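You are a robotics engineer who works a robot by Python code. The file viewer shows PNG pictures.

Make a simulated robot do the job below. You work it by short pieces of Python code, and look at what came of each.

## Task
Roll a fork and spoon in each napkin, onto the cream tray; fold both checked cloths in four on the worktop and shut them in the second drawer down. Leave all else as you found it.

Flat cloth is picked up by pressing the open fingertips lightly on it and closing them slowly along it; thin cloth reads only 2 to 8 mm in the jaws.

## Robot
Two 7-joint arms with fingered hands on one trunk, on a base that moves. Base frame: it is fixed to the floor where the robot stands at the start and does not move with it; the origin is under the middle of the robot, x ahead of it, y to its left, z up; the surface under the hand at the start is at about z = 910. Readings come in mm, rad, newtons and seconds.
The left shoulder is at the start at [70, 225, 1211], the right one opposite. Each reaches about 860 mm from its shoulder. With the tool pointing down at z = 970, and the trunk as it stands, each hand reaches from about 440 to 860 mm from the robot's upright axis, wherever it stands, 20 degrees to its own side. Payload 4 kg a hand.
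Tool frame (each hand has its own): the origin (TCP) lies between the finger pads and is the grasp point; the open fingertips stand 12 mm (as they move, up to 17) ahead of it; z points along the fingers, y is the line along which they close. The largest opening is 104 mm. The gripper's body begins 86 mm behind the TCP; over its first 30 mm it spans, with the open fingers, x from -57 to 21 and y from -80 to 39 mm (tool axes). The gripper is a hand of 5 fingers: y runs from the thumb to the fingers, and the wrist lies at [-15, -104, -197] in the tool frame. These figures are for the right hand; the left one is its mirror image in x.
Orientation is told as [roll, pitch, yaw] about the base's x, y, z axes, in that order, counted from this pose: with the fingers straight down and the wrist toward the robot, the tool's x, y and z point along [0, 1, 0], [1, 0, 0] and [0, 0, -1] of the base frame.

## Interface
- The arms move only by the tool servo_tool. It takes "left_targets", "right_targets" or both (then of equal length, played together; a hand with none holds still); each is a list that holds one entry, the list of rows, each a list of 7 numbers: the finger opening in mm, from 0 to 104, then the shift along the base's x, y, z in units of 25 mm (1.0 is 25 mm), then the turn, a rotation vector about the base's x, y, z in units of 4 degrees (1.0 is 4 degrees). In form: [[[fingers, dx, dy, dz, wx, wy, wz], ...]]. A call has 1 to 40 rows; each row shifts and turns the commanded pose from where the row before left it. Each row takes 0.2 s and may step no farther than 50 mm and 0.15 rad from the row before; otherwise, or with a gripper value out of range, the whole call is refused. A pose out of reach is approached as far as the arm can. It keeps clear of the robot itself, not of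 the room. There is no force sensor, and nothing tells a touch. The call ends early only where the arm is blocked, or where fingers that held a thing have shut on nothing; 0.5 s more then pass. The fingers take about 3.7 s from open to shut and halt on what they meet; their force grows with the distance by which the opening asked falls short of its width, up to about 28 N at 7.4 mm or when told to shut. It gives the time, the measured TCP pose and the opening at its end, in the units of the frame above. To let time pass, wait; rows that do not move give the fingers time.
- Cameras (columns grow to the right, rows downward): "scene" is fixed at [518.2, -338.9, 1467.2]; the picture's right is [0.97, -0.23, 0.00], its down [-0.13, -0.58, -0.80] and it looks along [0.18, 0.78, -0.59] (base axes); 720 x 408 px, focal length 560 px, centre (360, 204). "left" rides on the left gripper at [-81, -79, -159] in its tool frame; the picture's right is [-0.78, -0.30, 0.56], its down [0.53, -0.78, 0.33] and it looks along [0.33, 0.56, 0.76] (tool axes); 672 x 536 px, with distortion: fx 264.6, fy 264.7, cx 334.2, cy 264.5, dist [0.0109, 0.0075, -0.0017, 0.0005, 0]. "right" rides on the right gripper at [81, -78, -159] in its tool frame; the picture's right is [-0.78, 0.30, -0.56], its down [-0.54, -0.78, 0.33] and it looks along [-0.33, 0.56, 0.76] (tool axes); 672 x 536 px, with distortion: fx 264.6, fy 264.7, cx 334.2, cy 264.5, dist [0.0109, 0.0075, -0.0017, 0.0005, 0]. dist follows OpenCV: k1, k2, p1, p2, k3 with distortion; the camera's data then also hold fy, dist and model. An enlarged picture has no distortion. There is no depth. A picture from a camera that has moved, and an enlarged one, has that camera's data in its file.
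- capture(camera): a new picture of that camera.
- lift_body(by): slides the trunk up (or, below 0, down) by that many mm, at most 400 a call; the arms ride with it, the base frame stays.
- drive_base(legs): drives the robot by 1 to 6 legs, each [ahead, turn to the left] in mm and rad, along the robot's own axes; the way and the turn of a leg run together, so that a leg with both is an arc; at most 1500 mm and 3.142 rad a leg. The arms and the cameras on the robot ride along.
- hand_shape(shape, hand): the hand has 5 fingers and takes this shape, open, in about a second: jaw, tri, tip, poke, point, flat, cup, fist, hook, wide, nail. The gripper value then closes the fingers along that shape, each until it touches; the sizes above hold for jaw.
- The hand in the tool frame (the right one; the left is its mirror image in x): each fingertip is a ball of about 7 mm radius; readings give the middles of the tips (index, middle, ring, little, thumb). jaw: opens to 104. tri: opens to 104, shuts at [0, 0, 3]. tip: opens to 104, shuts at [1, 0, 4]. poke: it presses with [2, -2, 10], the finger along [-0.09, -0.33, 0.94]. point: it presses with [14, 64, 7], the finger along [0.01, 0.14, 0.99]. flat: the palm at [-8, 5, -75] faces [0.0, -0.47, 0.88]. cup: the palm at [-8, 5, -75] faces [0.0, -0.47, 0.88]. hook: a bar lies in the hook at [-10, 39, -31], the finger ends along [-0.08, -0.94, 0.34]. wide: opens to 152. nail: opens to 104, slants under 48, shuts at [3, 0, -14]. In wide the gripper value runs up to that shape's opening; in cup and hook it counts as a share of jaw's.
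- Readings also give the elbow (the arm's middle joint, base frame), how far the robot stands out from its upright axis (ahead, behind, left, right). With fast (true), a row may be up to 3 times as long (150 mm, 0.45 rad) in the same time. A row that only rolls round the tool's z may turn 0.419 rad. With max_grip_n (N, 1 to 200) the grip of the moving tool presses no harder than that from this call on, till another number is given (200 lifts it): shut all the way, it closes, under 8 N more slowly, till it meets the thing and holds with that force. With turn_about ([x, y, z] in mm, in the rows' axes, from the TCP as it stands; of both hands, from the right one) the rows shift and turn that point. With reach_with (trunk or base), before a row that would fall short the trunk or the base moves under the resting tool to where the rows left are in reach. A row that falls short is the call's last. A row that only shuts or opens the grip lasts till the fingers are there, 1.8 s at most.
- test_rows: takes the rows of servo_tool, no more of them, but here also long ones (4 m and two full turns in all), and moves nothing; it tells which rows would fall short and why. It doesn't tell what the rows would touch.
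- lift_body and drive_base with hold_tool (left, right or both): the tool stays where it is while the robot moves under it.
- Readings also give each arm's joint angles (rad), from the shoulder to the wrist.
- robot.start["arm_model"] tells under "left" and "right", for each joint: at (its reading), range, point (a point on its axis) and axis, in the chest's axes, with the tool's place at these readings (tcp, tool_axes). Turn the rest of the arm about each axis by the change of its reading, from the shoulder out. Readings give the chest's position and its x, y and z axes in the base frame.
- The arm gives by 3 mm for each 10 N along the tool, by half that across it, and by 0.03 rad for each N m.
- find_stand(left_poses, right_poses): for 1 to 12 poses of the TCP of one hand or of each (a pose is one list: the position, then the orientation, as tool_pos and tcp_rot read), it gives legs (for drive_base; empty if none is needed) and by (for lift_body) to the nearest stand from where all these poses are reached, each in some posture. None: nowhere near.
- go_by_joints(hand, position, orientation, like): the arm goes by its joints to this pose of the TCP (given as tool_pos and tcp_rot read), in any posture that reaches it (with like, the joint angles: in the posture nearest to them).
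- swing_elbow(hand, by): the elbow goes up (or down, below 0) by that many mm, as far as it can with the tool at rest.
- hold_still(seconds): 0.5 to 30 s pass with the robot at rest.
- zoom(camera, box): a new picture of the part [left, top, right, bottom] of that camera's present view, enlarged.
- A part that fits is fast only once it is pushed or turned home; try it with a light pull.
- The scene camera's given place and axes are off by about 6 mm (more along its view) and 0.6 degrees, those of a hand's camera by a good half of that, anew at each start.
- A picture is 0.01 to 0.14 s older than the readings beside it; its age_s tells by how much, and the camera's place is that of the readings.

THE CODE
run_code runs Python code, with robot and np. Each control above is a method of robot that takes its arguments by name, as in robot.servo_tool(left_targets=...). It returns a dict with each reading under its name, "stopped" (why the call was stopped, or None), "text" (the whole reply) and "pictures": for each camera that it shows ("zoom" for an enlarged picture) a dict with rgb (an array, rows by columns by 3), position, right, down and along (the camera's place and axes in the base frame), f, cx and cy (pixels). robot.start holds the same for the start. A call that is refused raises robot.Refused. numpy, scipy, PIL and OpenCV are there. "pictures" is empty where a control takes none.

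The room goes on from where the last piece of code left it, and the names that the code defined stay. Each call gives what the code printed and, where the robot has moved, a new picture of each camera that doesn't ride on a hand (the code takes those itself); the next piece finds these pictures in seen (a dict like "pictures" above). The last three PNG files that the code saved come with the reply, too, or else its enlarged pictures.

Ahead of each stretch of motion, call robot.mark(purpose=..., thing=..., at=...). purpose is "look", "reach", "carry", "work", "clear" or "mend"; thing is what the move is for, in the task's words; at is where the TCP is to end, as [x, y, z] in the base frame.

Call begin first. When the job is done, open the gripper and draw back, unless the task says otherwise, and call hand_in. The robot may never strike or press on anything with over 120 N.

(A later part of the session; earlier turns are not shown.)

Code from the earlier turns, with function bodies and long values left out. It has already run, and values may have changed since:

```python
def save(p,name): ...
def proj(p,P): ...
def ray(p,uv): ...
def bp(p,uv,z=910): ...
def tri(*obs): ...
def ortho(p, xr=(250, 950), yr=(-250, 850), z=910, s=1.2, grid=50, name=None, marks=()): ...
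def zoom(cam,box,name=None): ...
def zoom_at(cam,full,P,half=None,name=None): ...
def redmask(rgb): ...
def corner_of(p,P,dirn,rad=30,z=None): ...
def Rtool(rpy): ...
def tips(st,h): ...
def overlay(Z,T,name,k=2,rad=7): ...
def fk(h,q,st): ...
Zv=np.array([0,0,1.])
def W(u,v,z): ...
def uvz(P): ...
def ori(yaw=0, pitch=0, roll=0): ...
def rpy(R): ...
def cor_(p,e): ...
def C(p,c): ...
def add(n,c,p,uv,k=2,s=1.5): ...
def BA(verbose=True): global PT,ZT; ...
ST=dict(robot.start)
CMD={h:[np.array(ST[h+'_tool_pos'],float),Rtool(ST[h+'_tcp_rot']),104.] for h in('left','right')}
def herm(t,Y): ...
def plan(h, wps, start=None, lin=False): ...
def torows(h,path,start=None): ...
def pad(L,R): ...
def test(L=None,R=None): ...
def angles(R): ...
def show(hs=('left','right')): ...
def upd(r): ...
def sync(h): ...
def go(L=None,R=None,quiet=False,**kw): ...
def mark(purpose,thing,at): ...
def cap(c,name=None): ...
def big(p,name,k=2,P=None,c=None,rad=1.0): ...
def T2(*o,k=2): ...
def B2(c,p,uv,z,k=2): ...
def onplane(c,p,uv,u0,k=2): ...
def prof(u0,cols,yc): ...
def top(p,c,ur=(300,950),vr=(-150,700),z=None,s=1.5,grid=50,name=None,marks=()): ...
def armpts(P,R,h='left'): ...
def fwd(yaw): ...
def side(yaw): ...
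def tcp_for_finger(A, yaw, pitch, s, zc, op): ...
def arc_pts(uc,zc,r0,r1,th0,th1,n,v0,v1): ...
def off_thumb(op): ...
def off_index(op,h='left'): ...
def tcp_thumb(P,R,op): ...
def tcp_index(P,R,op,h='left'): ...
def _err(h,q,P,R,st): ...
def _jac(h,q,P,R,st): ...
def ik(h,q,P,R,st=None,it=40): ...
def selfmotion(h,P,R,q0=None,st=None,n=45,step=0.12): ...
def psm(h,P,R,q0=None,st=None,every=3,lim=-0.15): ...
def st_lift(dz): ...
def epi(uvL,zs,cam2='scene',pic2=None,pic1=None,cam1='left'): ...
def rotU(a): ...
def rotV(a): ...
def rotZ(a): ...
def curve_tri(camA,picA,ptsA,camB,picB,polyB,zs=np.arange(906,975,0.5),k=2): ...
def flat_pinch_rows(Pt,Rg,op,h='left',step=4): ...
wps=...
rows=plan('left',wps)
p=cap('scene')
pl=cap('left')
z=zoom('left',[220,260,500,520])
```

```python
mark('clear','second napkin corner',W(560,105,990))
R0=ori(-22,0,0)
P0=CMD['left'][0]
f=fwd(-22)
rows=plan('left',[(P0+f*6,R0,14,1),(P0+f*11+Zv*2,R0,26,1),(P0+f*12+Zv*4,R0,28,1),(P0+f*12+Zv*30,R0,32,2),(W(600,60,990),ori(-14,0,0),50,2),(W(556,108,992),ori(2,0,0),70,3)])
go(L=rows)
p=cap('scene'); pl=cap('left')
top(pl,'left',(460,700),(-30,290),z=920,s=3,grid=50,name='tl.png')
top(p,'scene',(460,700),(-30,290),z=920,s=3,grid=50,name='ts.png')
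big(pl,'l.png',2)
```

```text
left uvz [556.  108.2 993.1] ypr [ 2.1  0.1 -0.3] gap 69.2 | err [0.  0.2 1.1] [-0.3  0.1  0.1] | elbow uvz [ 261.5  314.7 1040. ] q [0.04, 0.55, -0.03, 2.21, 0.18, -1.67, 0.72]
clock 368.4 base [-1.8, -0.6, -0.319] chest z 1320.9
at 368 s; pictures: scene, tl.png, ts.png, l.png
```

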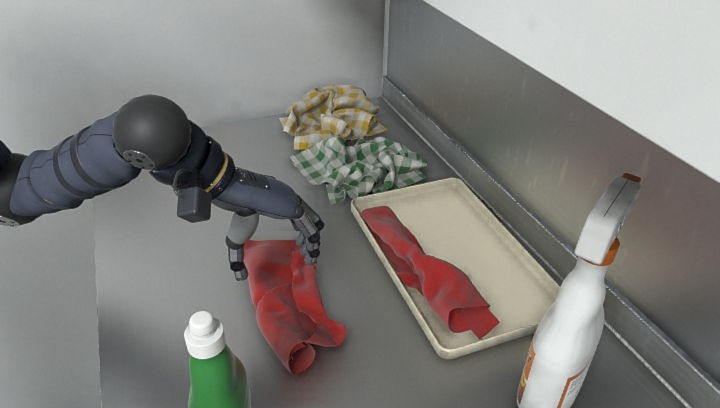

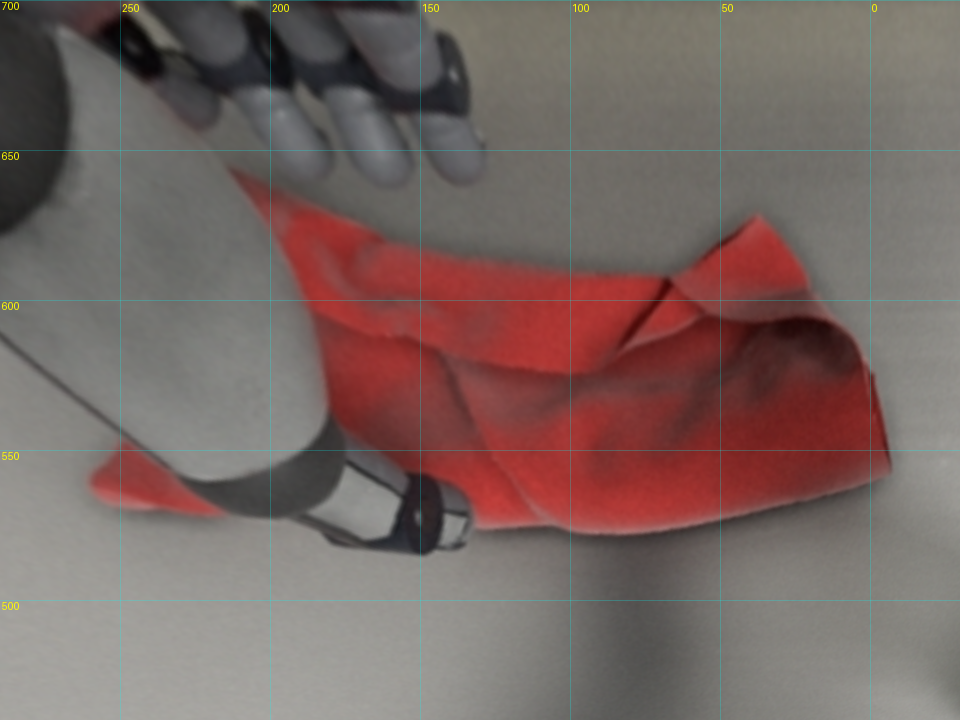

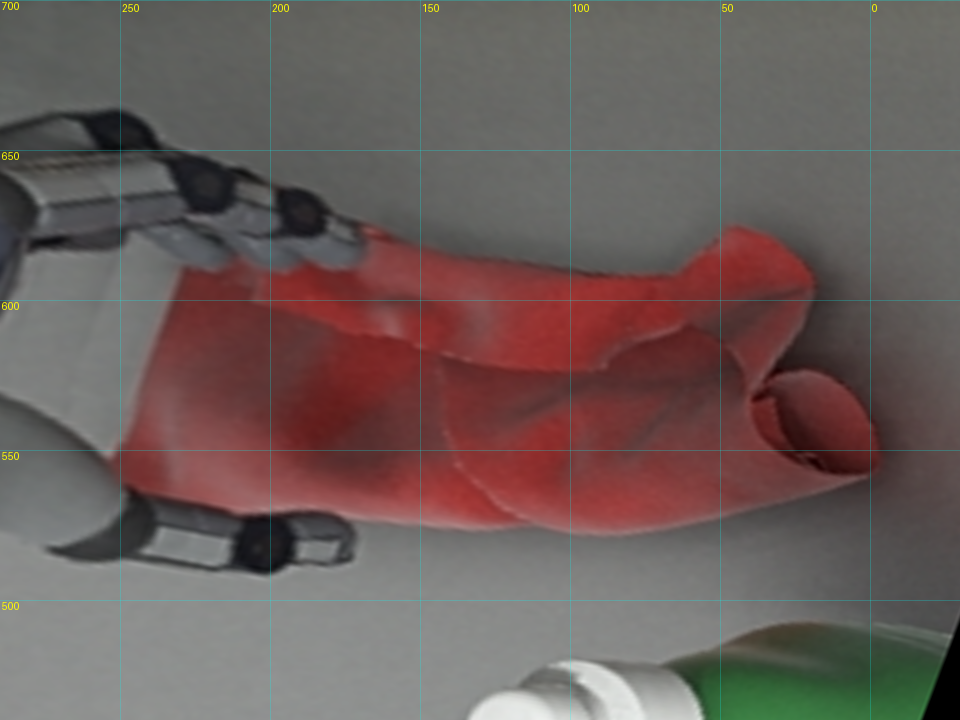

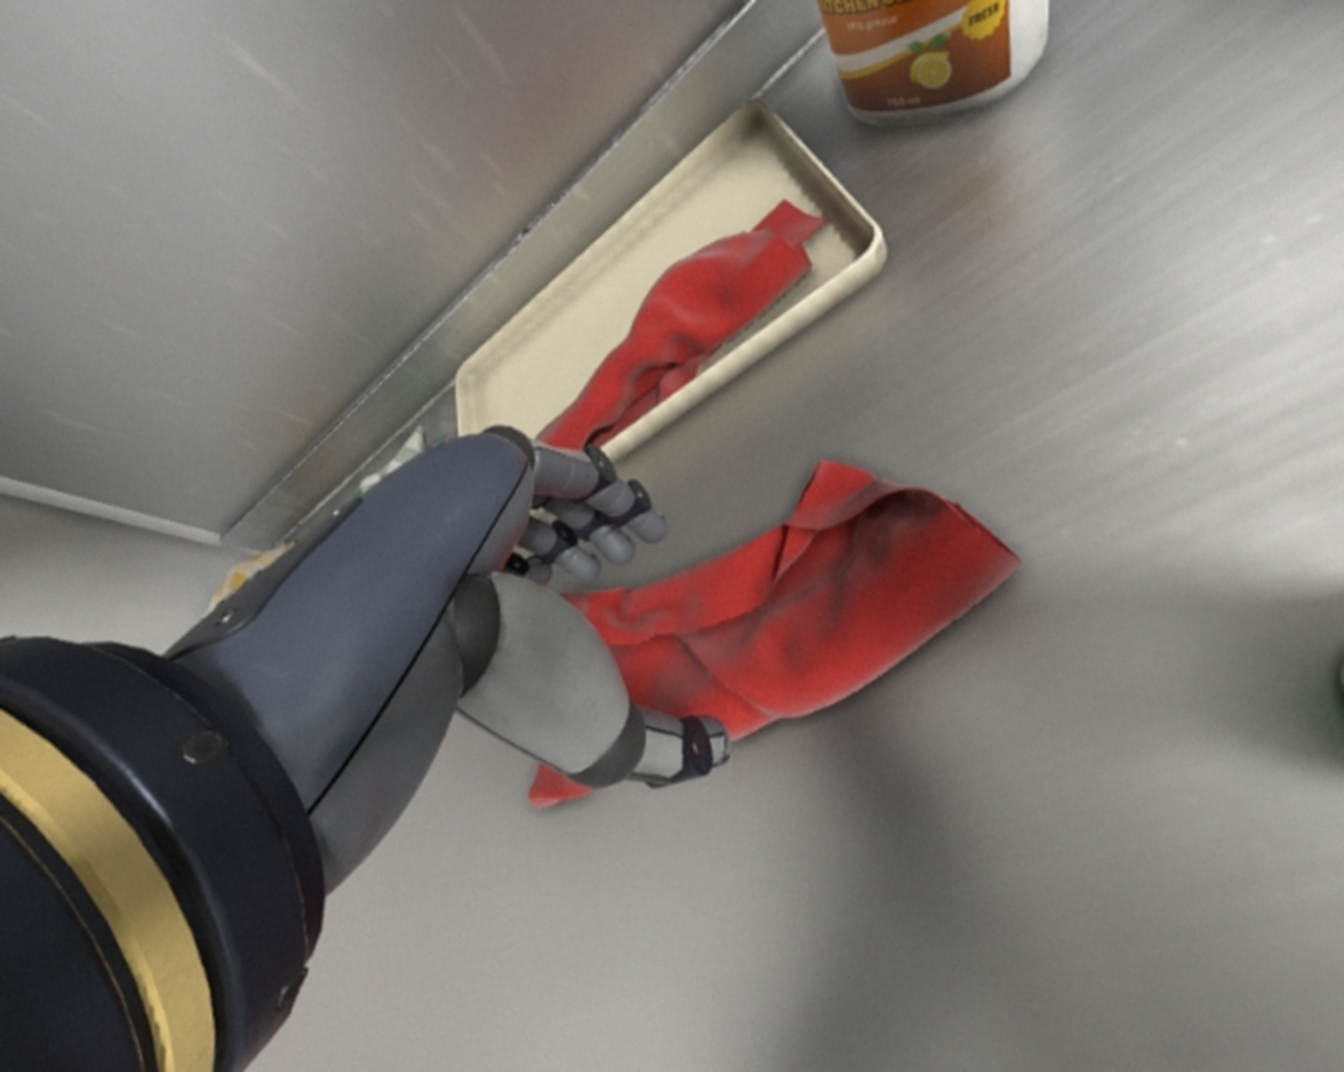

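```python
z=zoom('scene',[220,230,400,390]); big(z,'zs.png',2)
z2=zoom('left',[280,210,530,410]); big(z2,'zl.png',2)
pr=cap('right'); big(pr,'r.png',2)
```

```text
at 368 s; pictures: zs.png, zl.png, r.png
```

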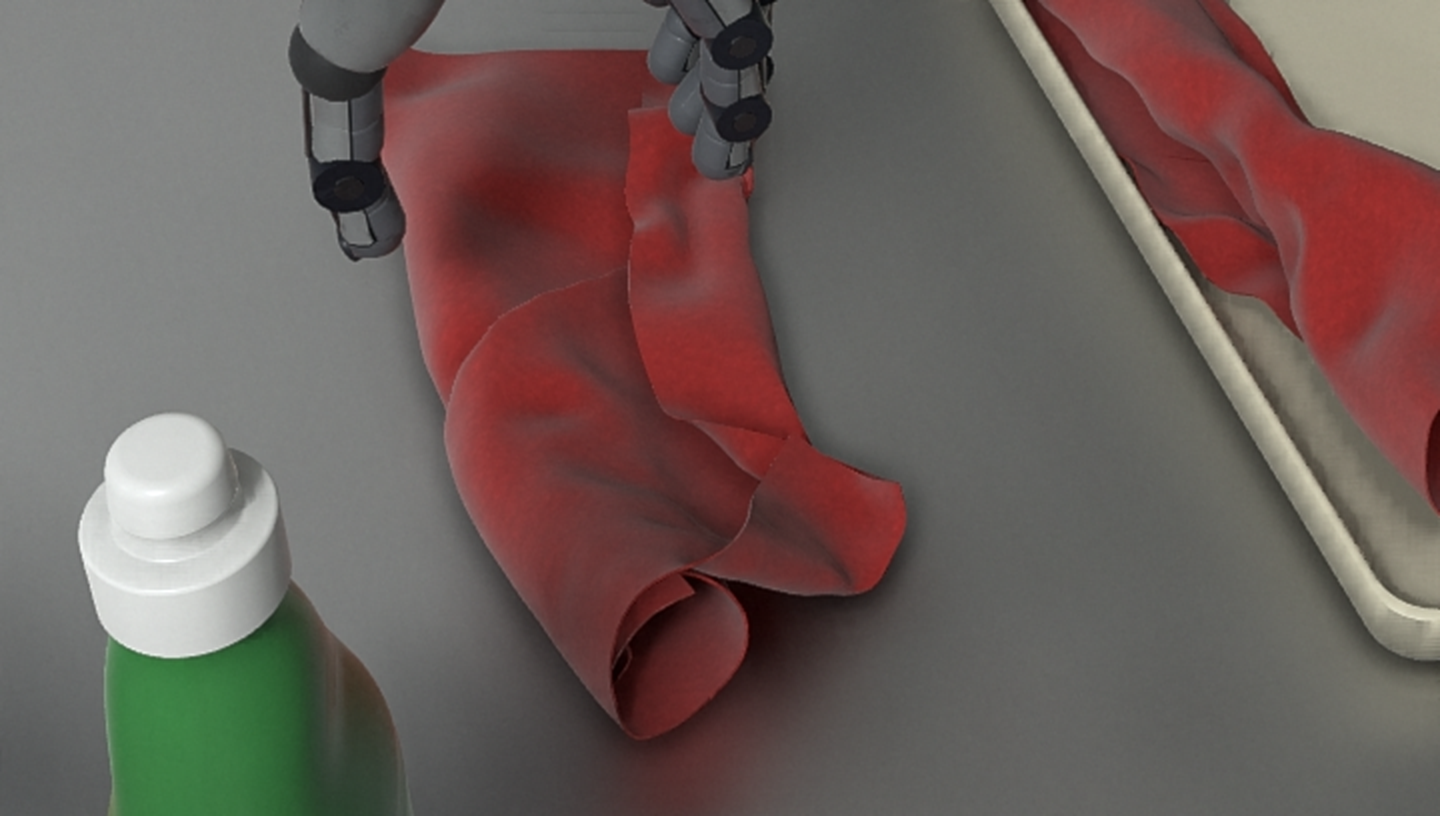

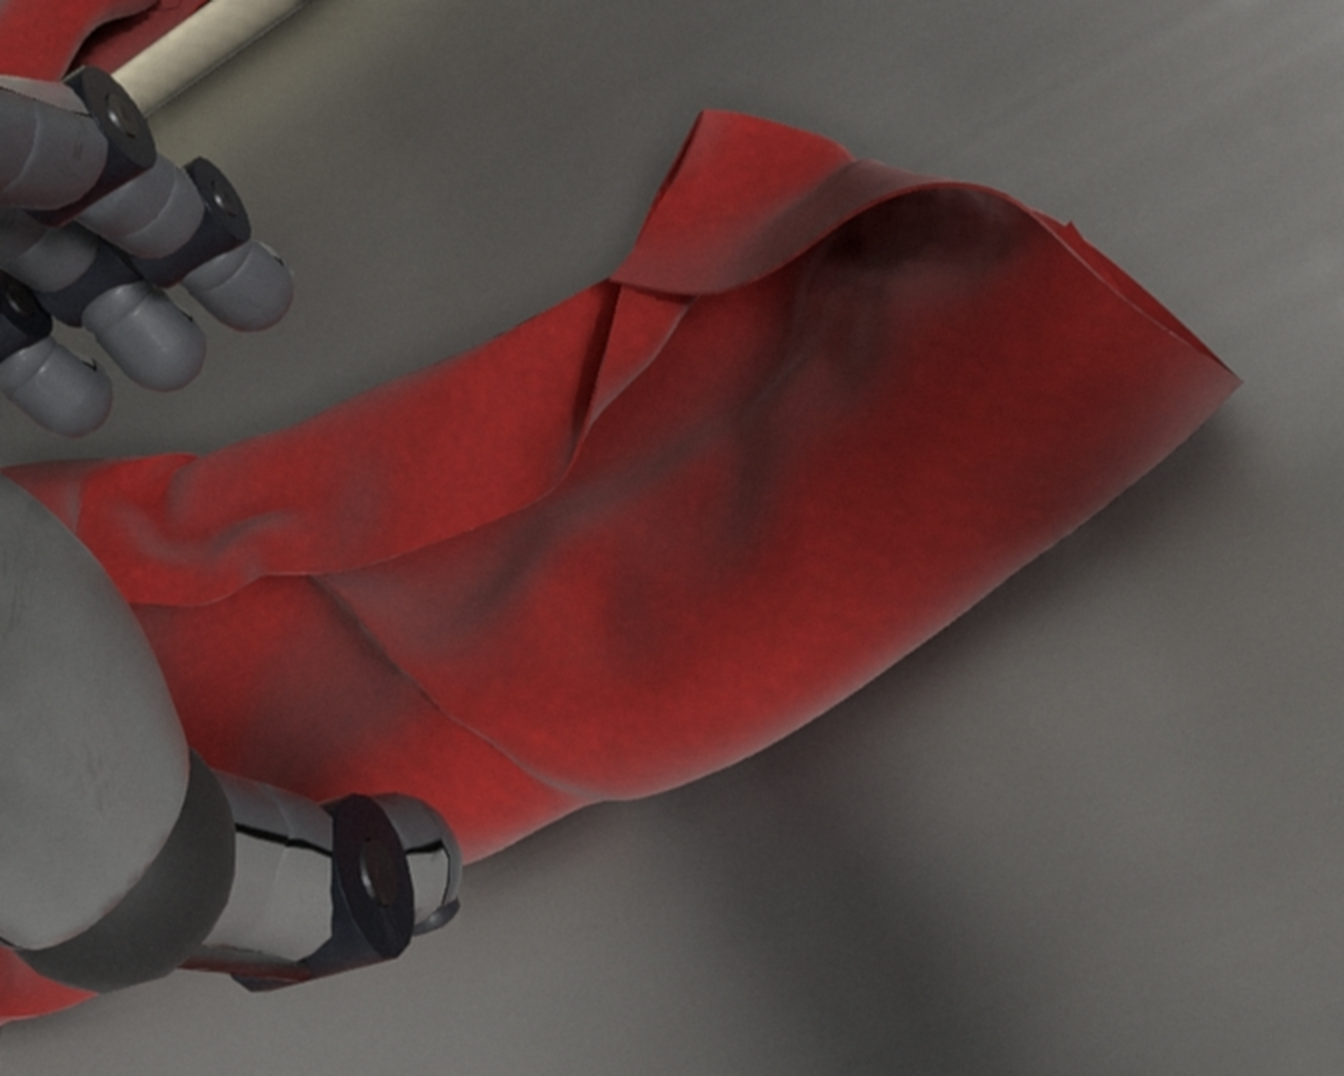

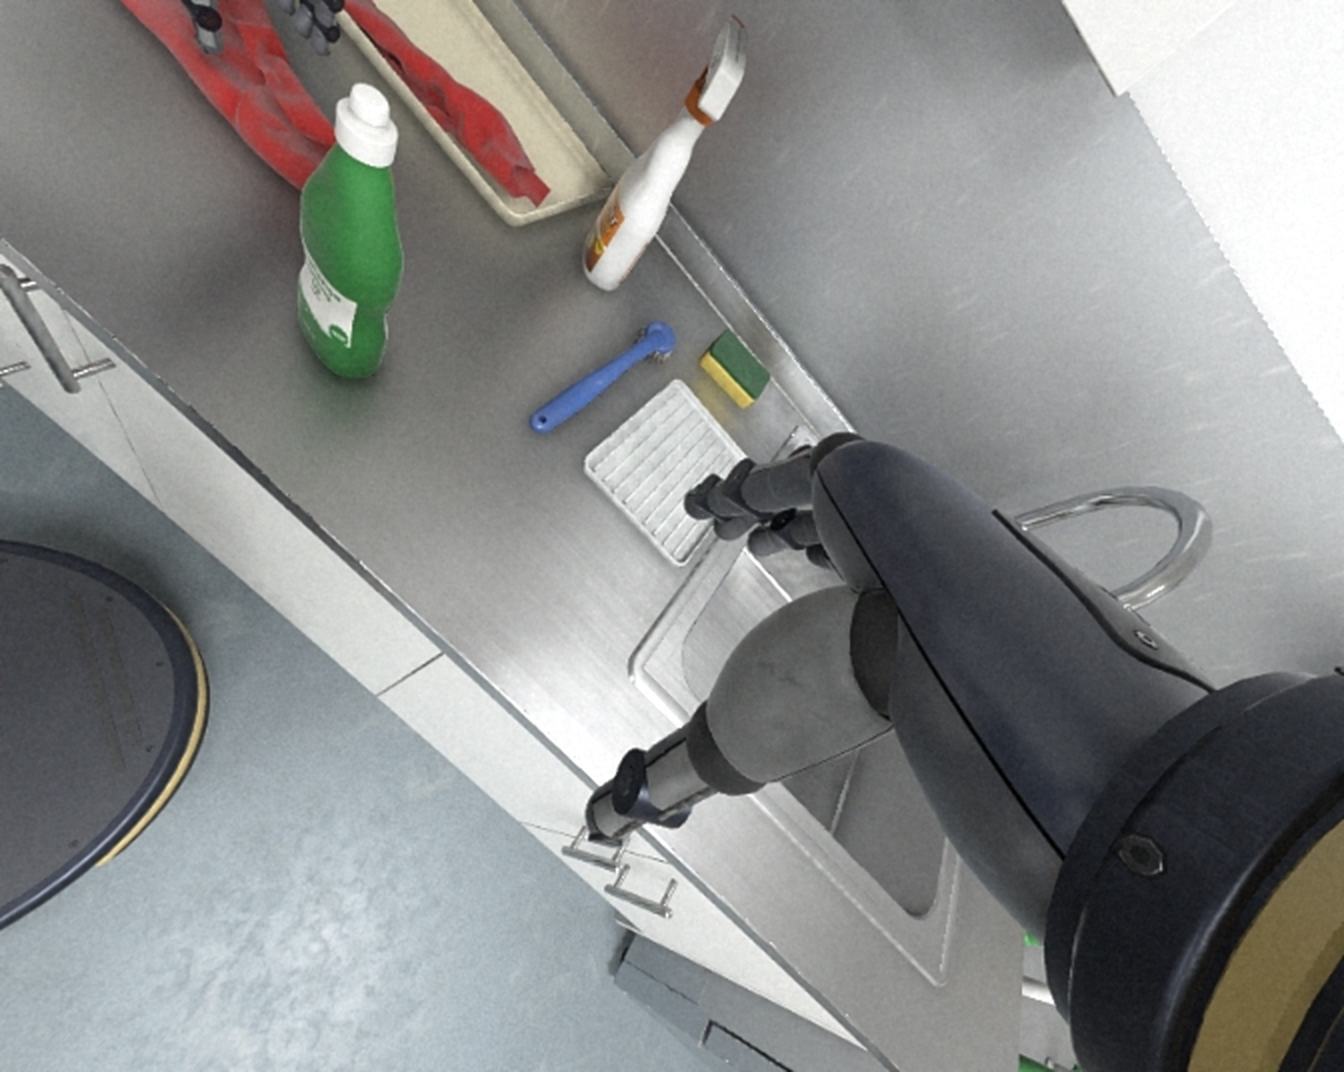

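```python
Rg=ori(3,0,0)
Pg=W(541,110,923)
def carry_wps():
    return [(W(543,110,950),Rg,0,3),(W(570,106,1005),ori(2,0,0),0,3),(W(660,100,1020),ori(0,0,0),0,3),(W(760,96,1010),ori(0,0,0),0,3),(W(815,95,975),ori(0,0,0),0,3),(W(848,95,945),ori(0,0,0),0,3),(W(858,95,931),ori(0,0,0),0,2)]
rows=plan('left',[(Pg,Rg,58,3)]+carry_wps())
print(test(L=rows))
print(armpts(W(858,95,931),ori(0,0,0),'left'))
```

```text
every row is in reach
{'stopped': None, 'text': 'every row is in reach\nleft fingertips at the last pose, as now bent (base frame): [[882.0, 202.0, 928.0], [880.0, 218.0, 928.0], [878.0, 235.0, 932.0], [878.0, 249.0, 945.0], [798.0, 197.0, 929.0]]', 'every row is in reach': '', 'left fingertips at the last pose, as now bent (base frame)': [[882.0, 202.0, 928.0], [880.0, 218.0, 928.0], [878.0, 235.0, 932.0], [878.0, 249.0, 945.0], [798.0, 197.0, 929.0]], 'pictures': {}}
{'wrist': array([ 754.,  110., 1128.]), 'cam': array([ 780.,   14., 1090.])}
at 368 s; pictures: scene
```

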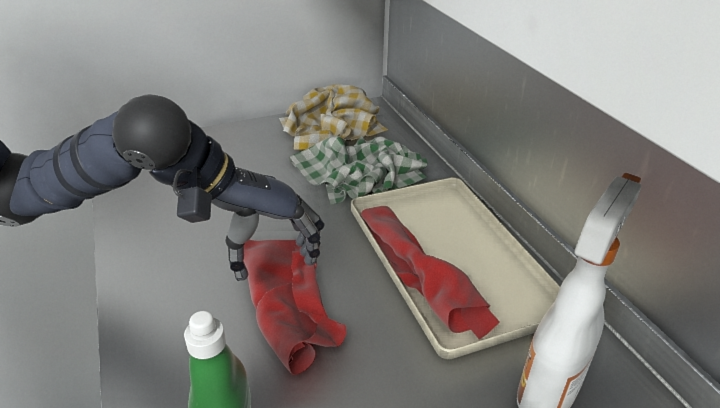

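```python
mark('reach','second rolled napkin',Pg)
go(L=plan('left',[(W(543,110,950),Rg,60,2),(W(542,110,932),Rg,60,1),(W(542,110,923.5),Rg,60,2)]))
print(np.round([uvz(t) for t in tips(ST,'left')],1))
z=zoom('scene',[220,230,400,390]); big(z,'zs.png',2)
z2=zoom('left',[240,190,520,420]); big(z2,'zl.png',2)
```

```text
left uvz [542.5 110.3 924.3] ypr [ 2.9  0.1 -0.2] gap 60.0 | err [0.5 0.3 0.8] [-0.2  0.1 -0.1] | elbow uvz [ 219.2  323.1 1032. ] q [-0.1, 0.51, -0.08, 2.13, 0.07, -1.46, 0.78]
clock 369.7 base [-1.8, -0.6, -0.319] chest z 1321.1
[[580.1 105.7 920.4]
 [579.3 122.8 919.9]
 [579.2 140.  924.5]
 [580.9 153.8 936.3]
 [504.5 108.1 920.9]]
at 370 s; pictures: scene, zs.png, zl.png
```

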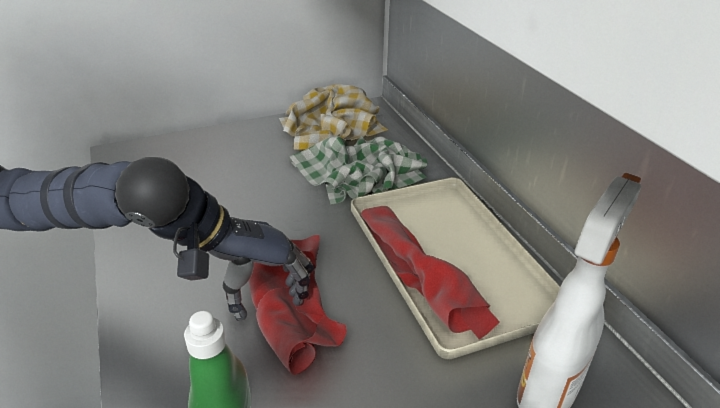

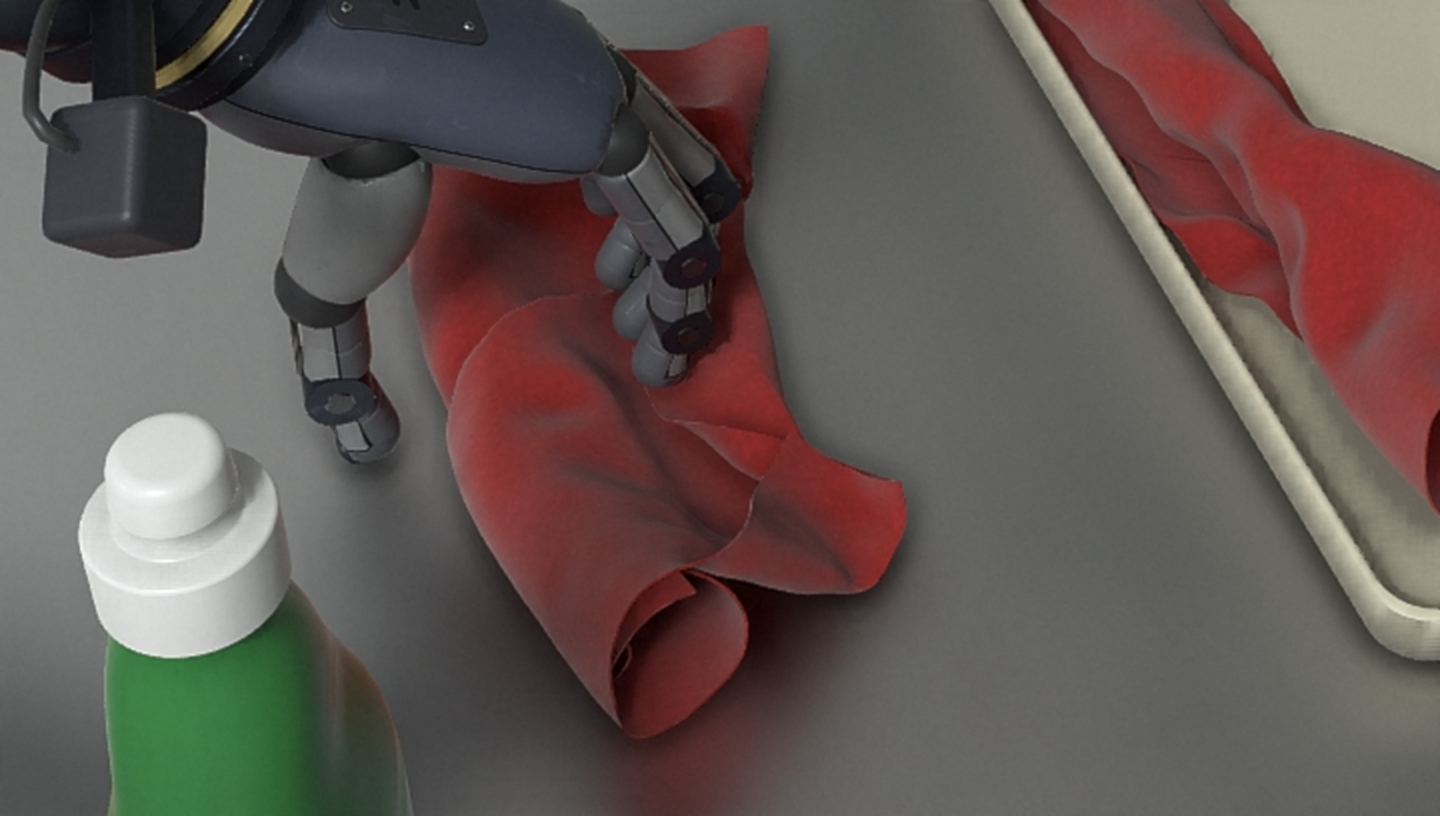

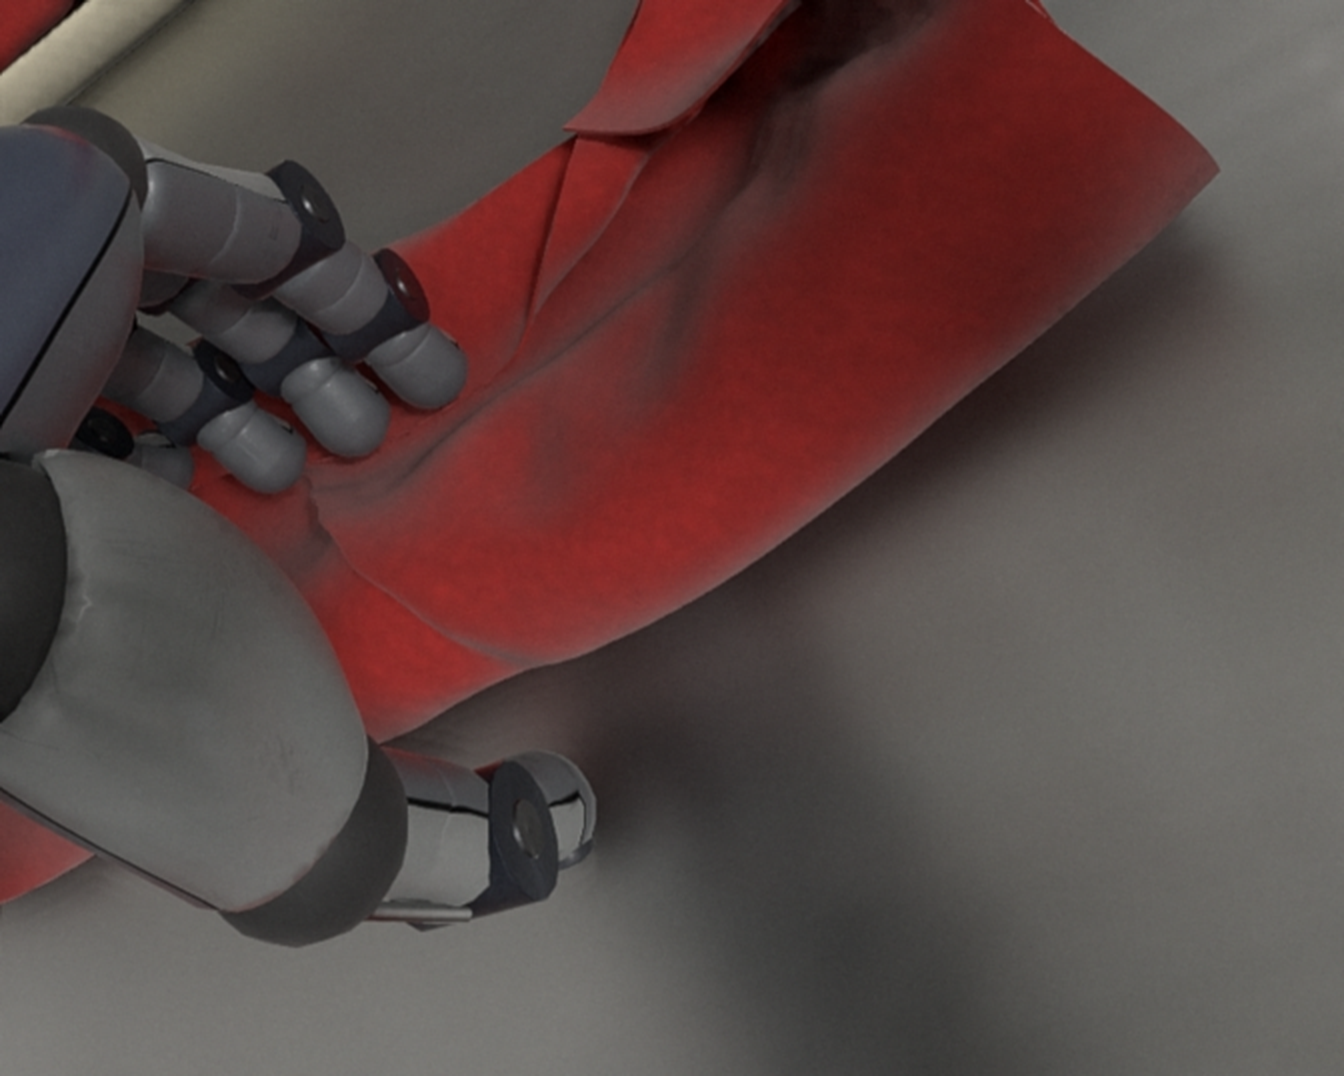

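```python
rows=[(W(542,110,927),Rg,58),(W(542,110,927),Rg,52),(W(542,110,926.5),Rg,46),(W(542,110,924),Rg,42),(W(542,110,922.5),Rg,38)]
for g in (34,30,26,22,18,14,10,6): rows.append((W(542,110,922.5),Rg,g))
rows+= [(W(542,110,923),Rg,0),(W(542,110,923),Rg,0),(W(542,110,924),Rg,0)]
go(L=rows,max_grip_n=12)
print(np.round([uvz(t) for t in tips(ST,'left')],1))
z=zoom('scene',[220,230,400,390]); big(z,'zs.png',2)
z2=zoom('left',[240,190,520,420]); big(z2,'zl.png',2)
```

```text
left uvz [542.7 110.2 924.4] ypr [ 2.9  0.1 -0.2] gap 12.9 | err [0.7 0.2 0.4] [-0.2  0.1 -0.1] | elbow uvz [ 219.2  323.1 1032. ] q [-0.1, 0.51, -0.08, 2.13, 0.07, -1.46, 0.78]
clock 377.6 base [-1.8, -0.6, -0.319] chest z 1321.1
[[556.3 104.6 919.9]
 [553.7 121.2 921.3]
 [550.9 138.4 924.6]
 [551.4 153.  936.1]
 [536.9 109.2 922.7]]
at 378 s; pictures: scene, zs.png, zl.png
```

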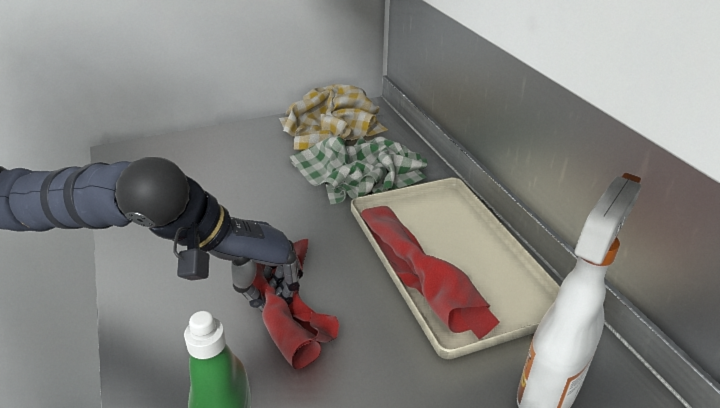

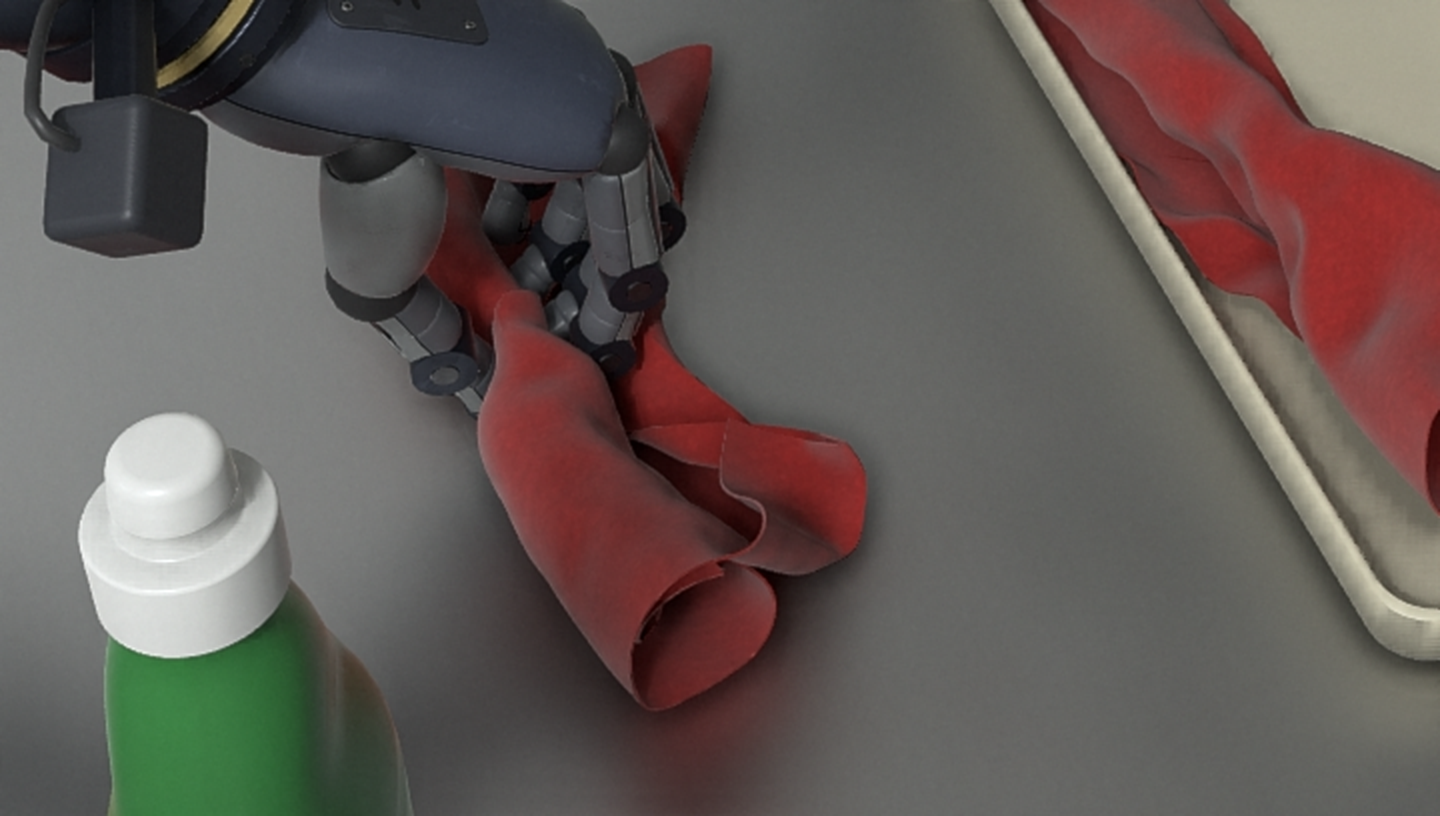

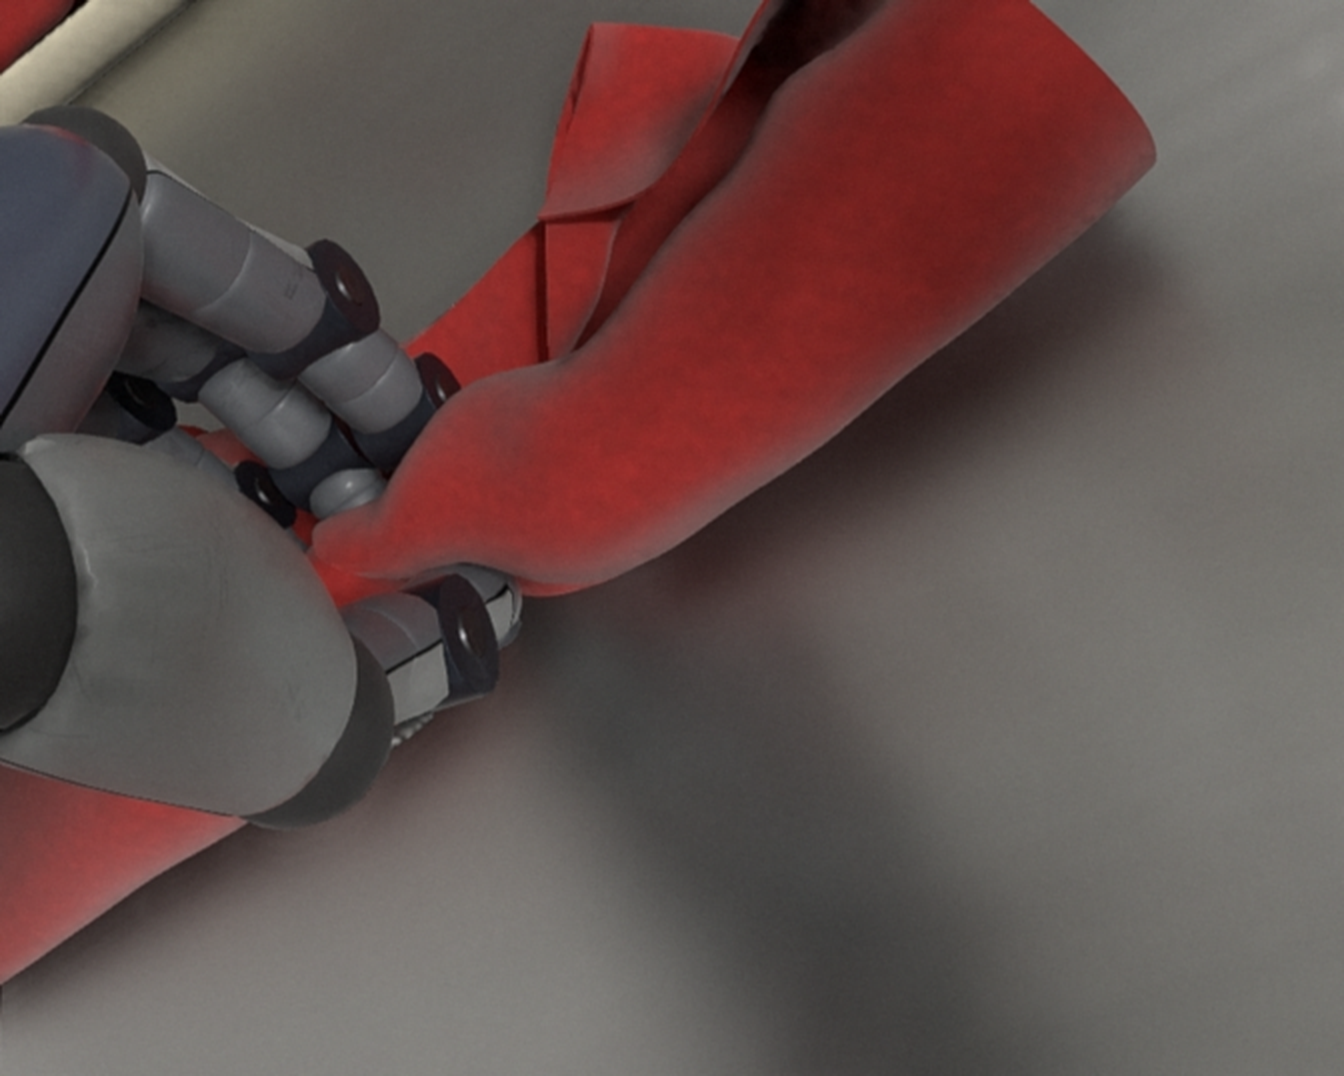

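```python
mark('carry','second rolled napkin',W(858,95,931))
go(L=plan('left',[(W(543,110,936),Rg,0,2),(W(546,110,975),Rg,0,3)]))
z=zoom('scene',[190,190,410,400]); big(z,'zs.png',2)
pl=cap('left'); big(pl,'l.png',2)
pr=zoom('right',[0,0,280,200]); big(pr,'r.png',2)
```

```text
left uvz [546.5 109.9 975.9] ypr [ 2.9  0.1 -0.2] gap 10.6 | err [ 0.5 -0.1  0.9] [-0.2  0.1 -0.1] | elbow uvz [ 244.9  318.8 1037. ] q [-0.02, 0.54, -0.04, 2.21, 0.14, -1.62, 0.74]
clock 379.2 base [-1.8, -0.6, -0.319] chest z 1321.1
at 380 s; pictures: scene, zs.png, l.png, r.png
```

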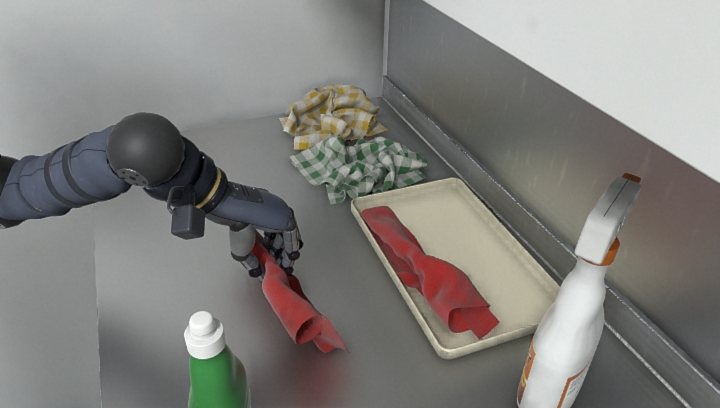

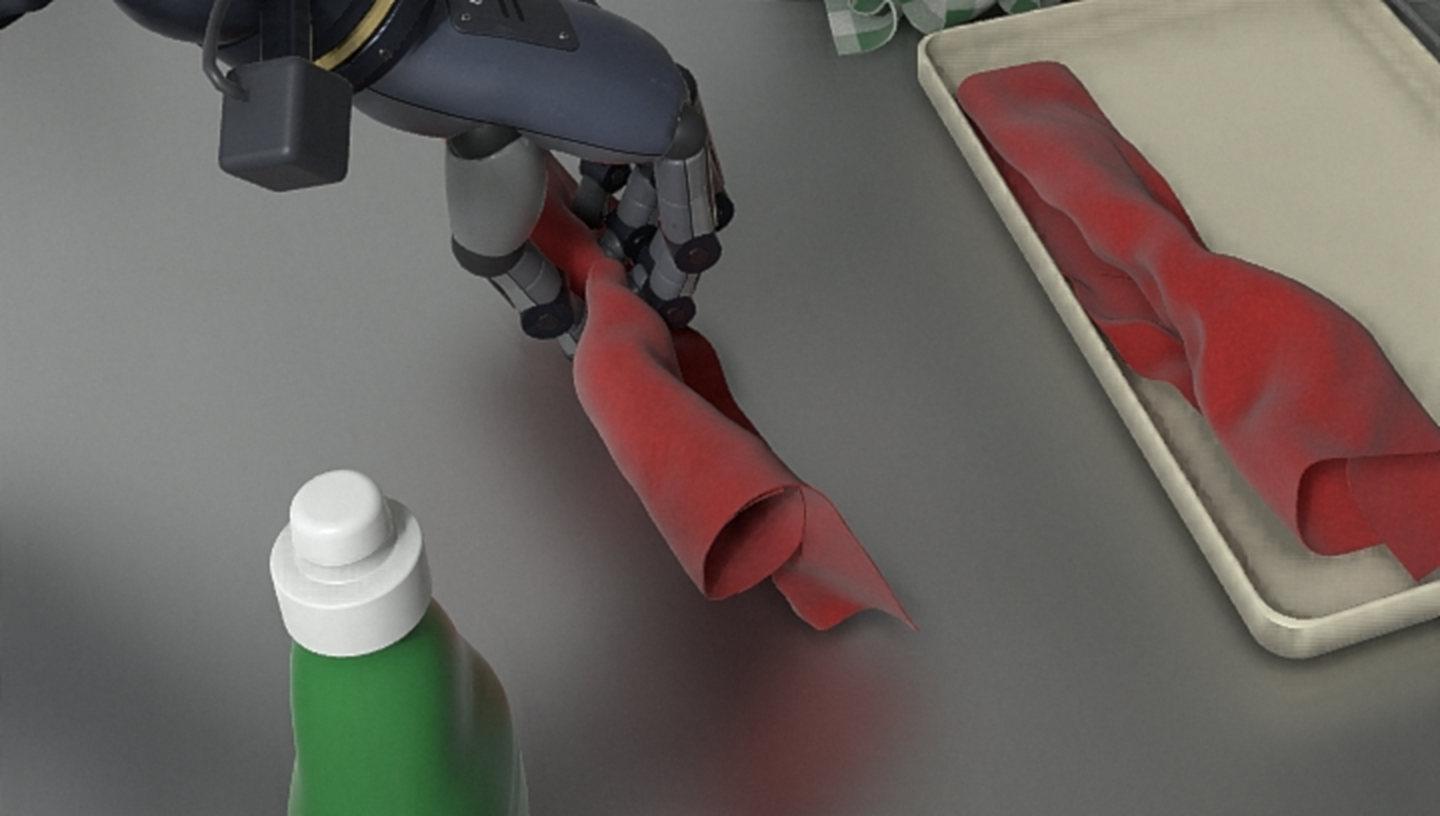

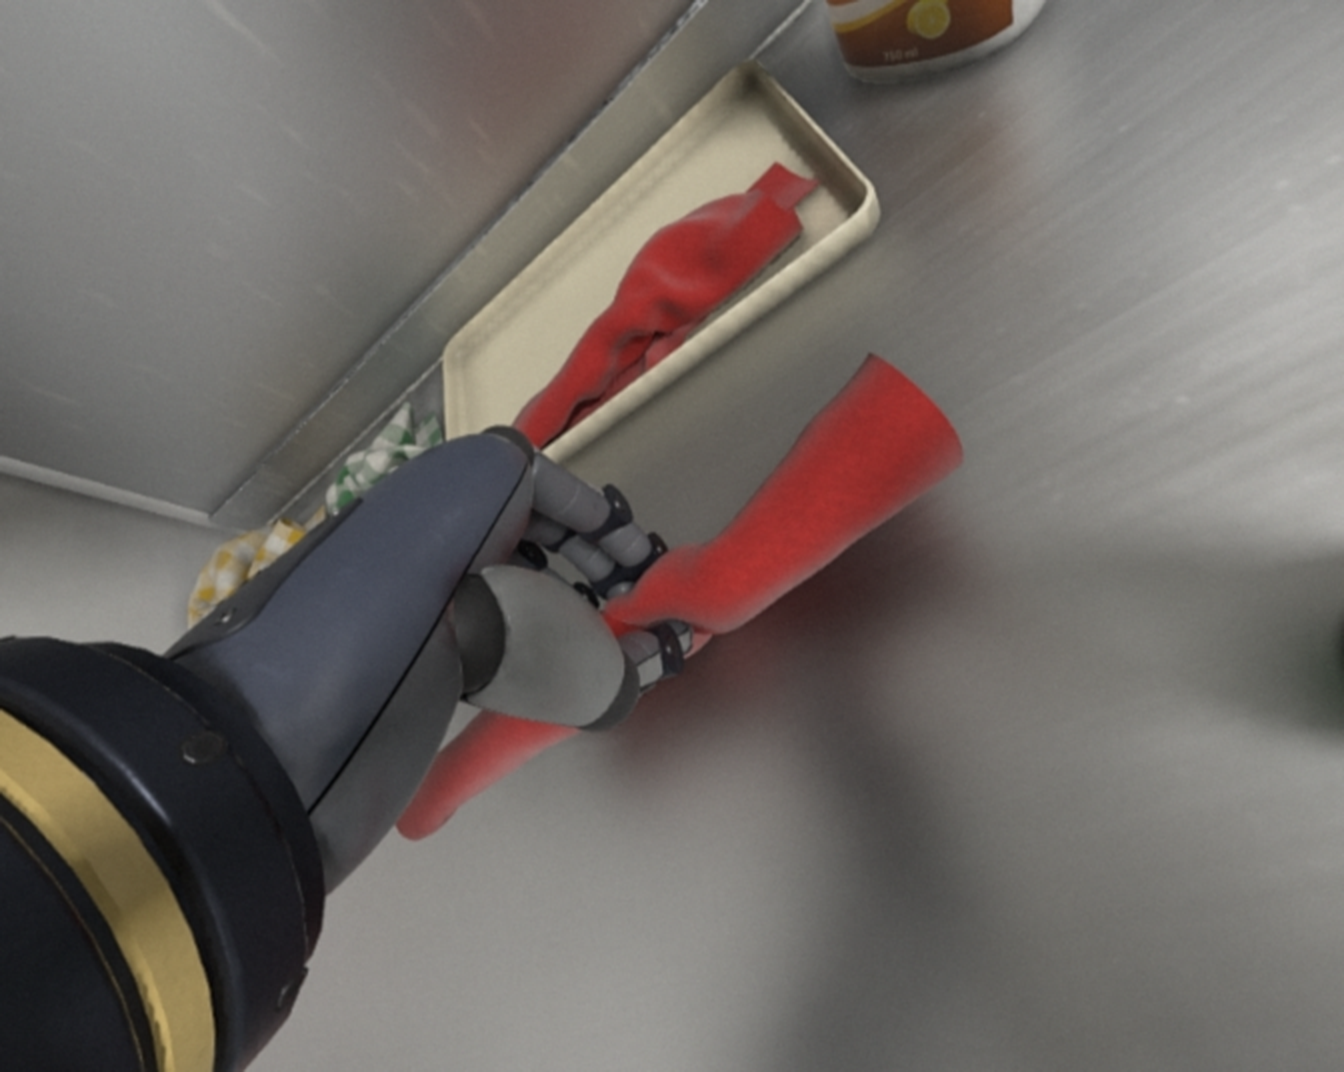

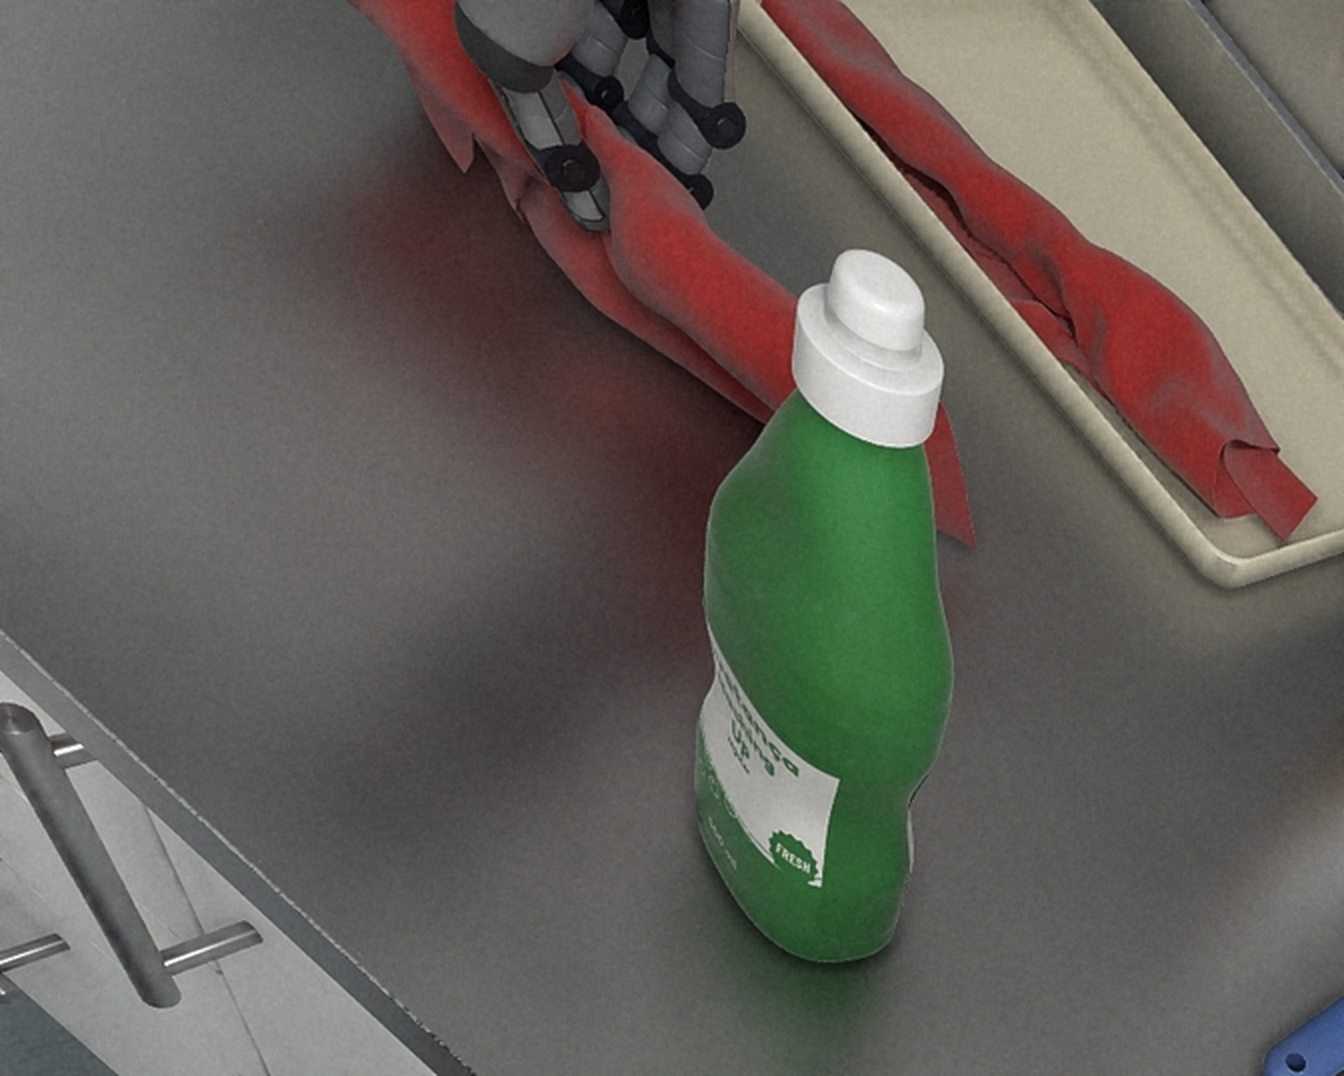

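```python
print('tube end near', T2(('zoom',z,(710,580)),('left',pl,(962,452))))
print('tube end far ', T2(('zoom',z,(803,490)),('left',pl,(872,354))))
for zz in (960,975,985): print(zz,'left end', B2('left',pl,(410,832),zz), 'head', B2('left',pl,(920,398),zz))
print('tail corner', T2(('zoom',z,(917,629)),('zoom',pr,(975,546))))
```

```text
Traceback (most recent call last):
  File "code147", line 1, in <module>
    print('tube end near', T2(('zoom',z,(710,580)),('left',pl,(962,452))))
                           ~~^^^^^^^^^^^^^^^^^^^^^^^^^^^^^^^^^^^^^^^^^^^^
  File "code14", line 3, in T2
    X,e=tri(*[(C(p,c),np.array(uv)/k) for c,p,uv in o]);return uvz(X),np.array(e)
               ~^^^^^
  File "code8", line 8, in C
    def C(p,c): return cor_(p,CAL[c])
                              ~~~^^^
KeyError: 'zoom'
at 380 s; pictures: none, as the robot has not moved
```

```python
print('tube end near', T2(('scene',z,(710,580)),('left',pl,(962,452))))
print('tube end far ', T2(('scene',z,(803,490)),('left',pl,(872,354))))
for zz in (960,975,985): print(zz,'left end', B2('left',pl,(410,832),zz), 'head', B2('left',pl,(920,398),zz))
print('tail corner', T2(('scene',z,(917,629)),('right',pr,(975,546))))
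```

```text
tube end near (array([551.2,  -0.6, 976. ]), array([0.9, 0.9]))
tube end far  (array([582.5,   5.6, 996.3]), array([0.4, 0.4]))
960 left end [520.7 282.  960. ] head [584.   -2.8 960. ]
975 left end [516.5 259.7 975. ] head [574.4  -0.6 975. ]
985 left end [513.7 244.9 985. ] head [568.    0.8 985. ]
tail corner (array([615.7,   2.2, 922.5]), array([0.7, 0.7]))
at 380 s; pictures: none, as the robot has not moved
```

```python
Rp=ori(-8,0,0)
wps=[(W(580,106,1000),ori(1,0,0),0,3),(W(665,100,1003),ori(-5,0,0),0,4),(W(745,96,994),Rp,0,4),(W(795,96,981),Rp,0,3),(W(822,96,963),Rp,0,3)]
go(L=plan('left',wps))
z=zoom('scene',[330,150,590,380]); big(z,'zs.png',2)
pl=cap('left'); big(pl,'l.png',2)
pr=zoom('right',[130,0,350,150]); big(pr,'r.png',2)
```

```text
left uvz [822.5  96.2 963.8] ypr [-7.8  0.1 -0.1] gap 10.6 | err [0.5 0.2 0.8] [-0.1  0.1  0.2] | elbow uvz [ 425.   212.4 1128. ] q [0.79, 0.48, -0.19, 0.96, 0.36, -1.1, 0.2]
clock 387.4 base [-1.8, -0.6, -0.319] chest z 1321.1
at 389 s; pictures: scene, zs.png, l.png, r.png
```

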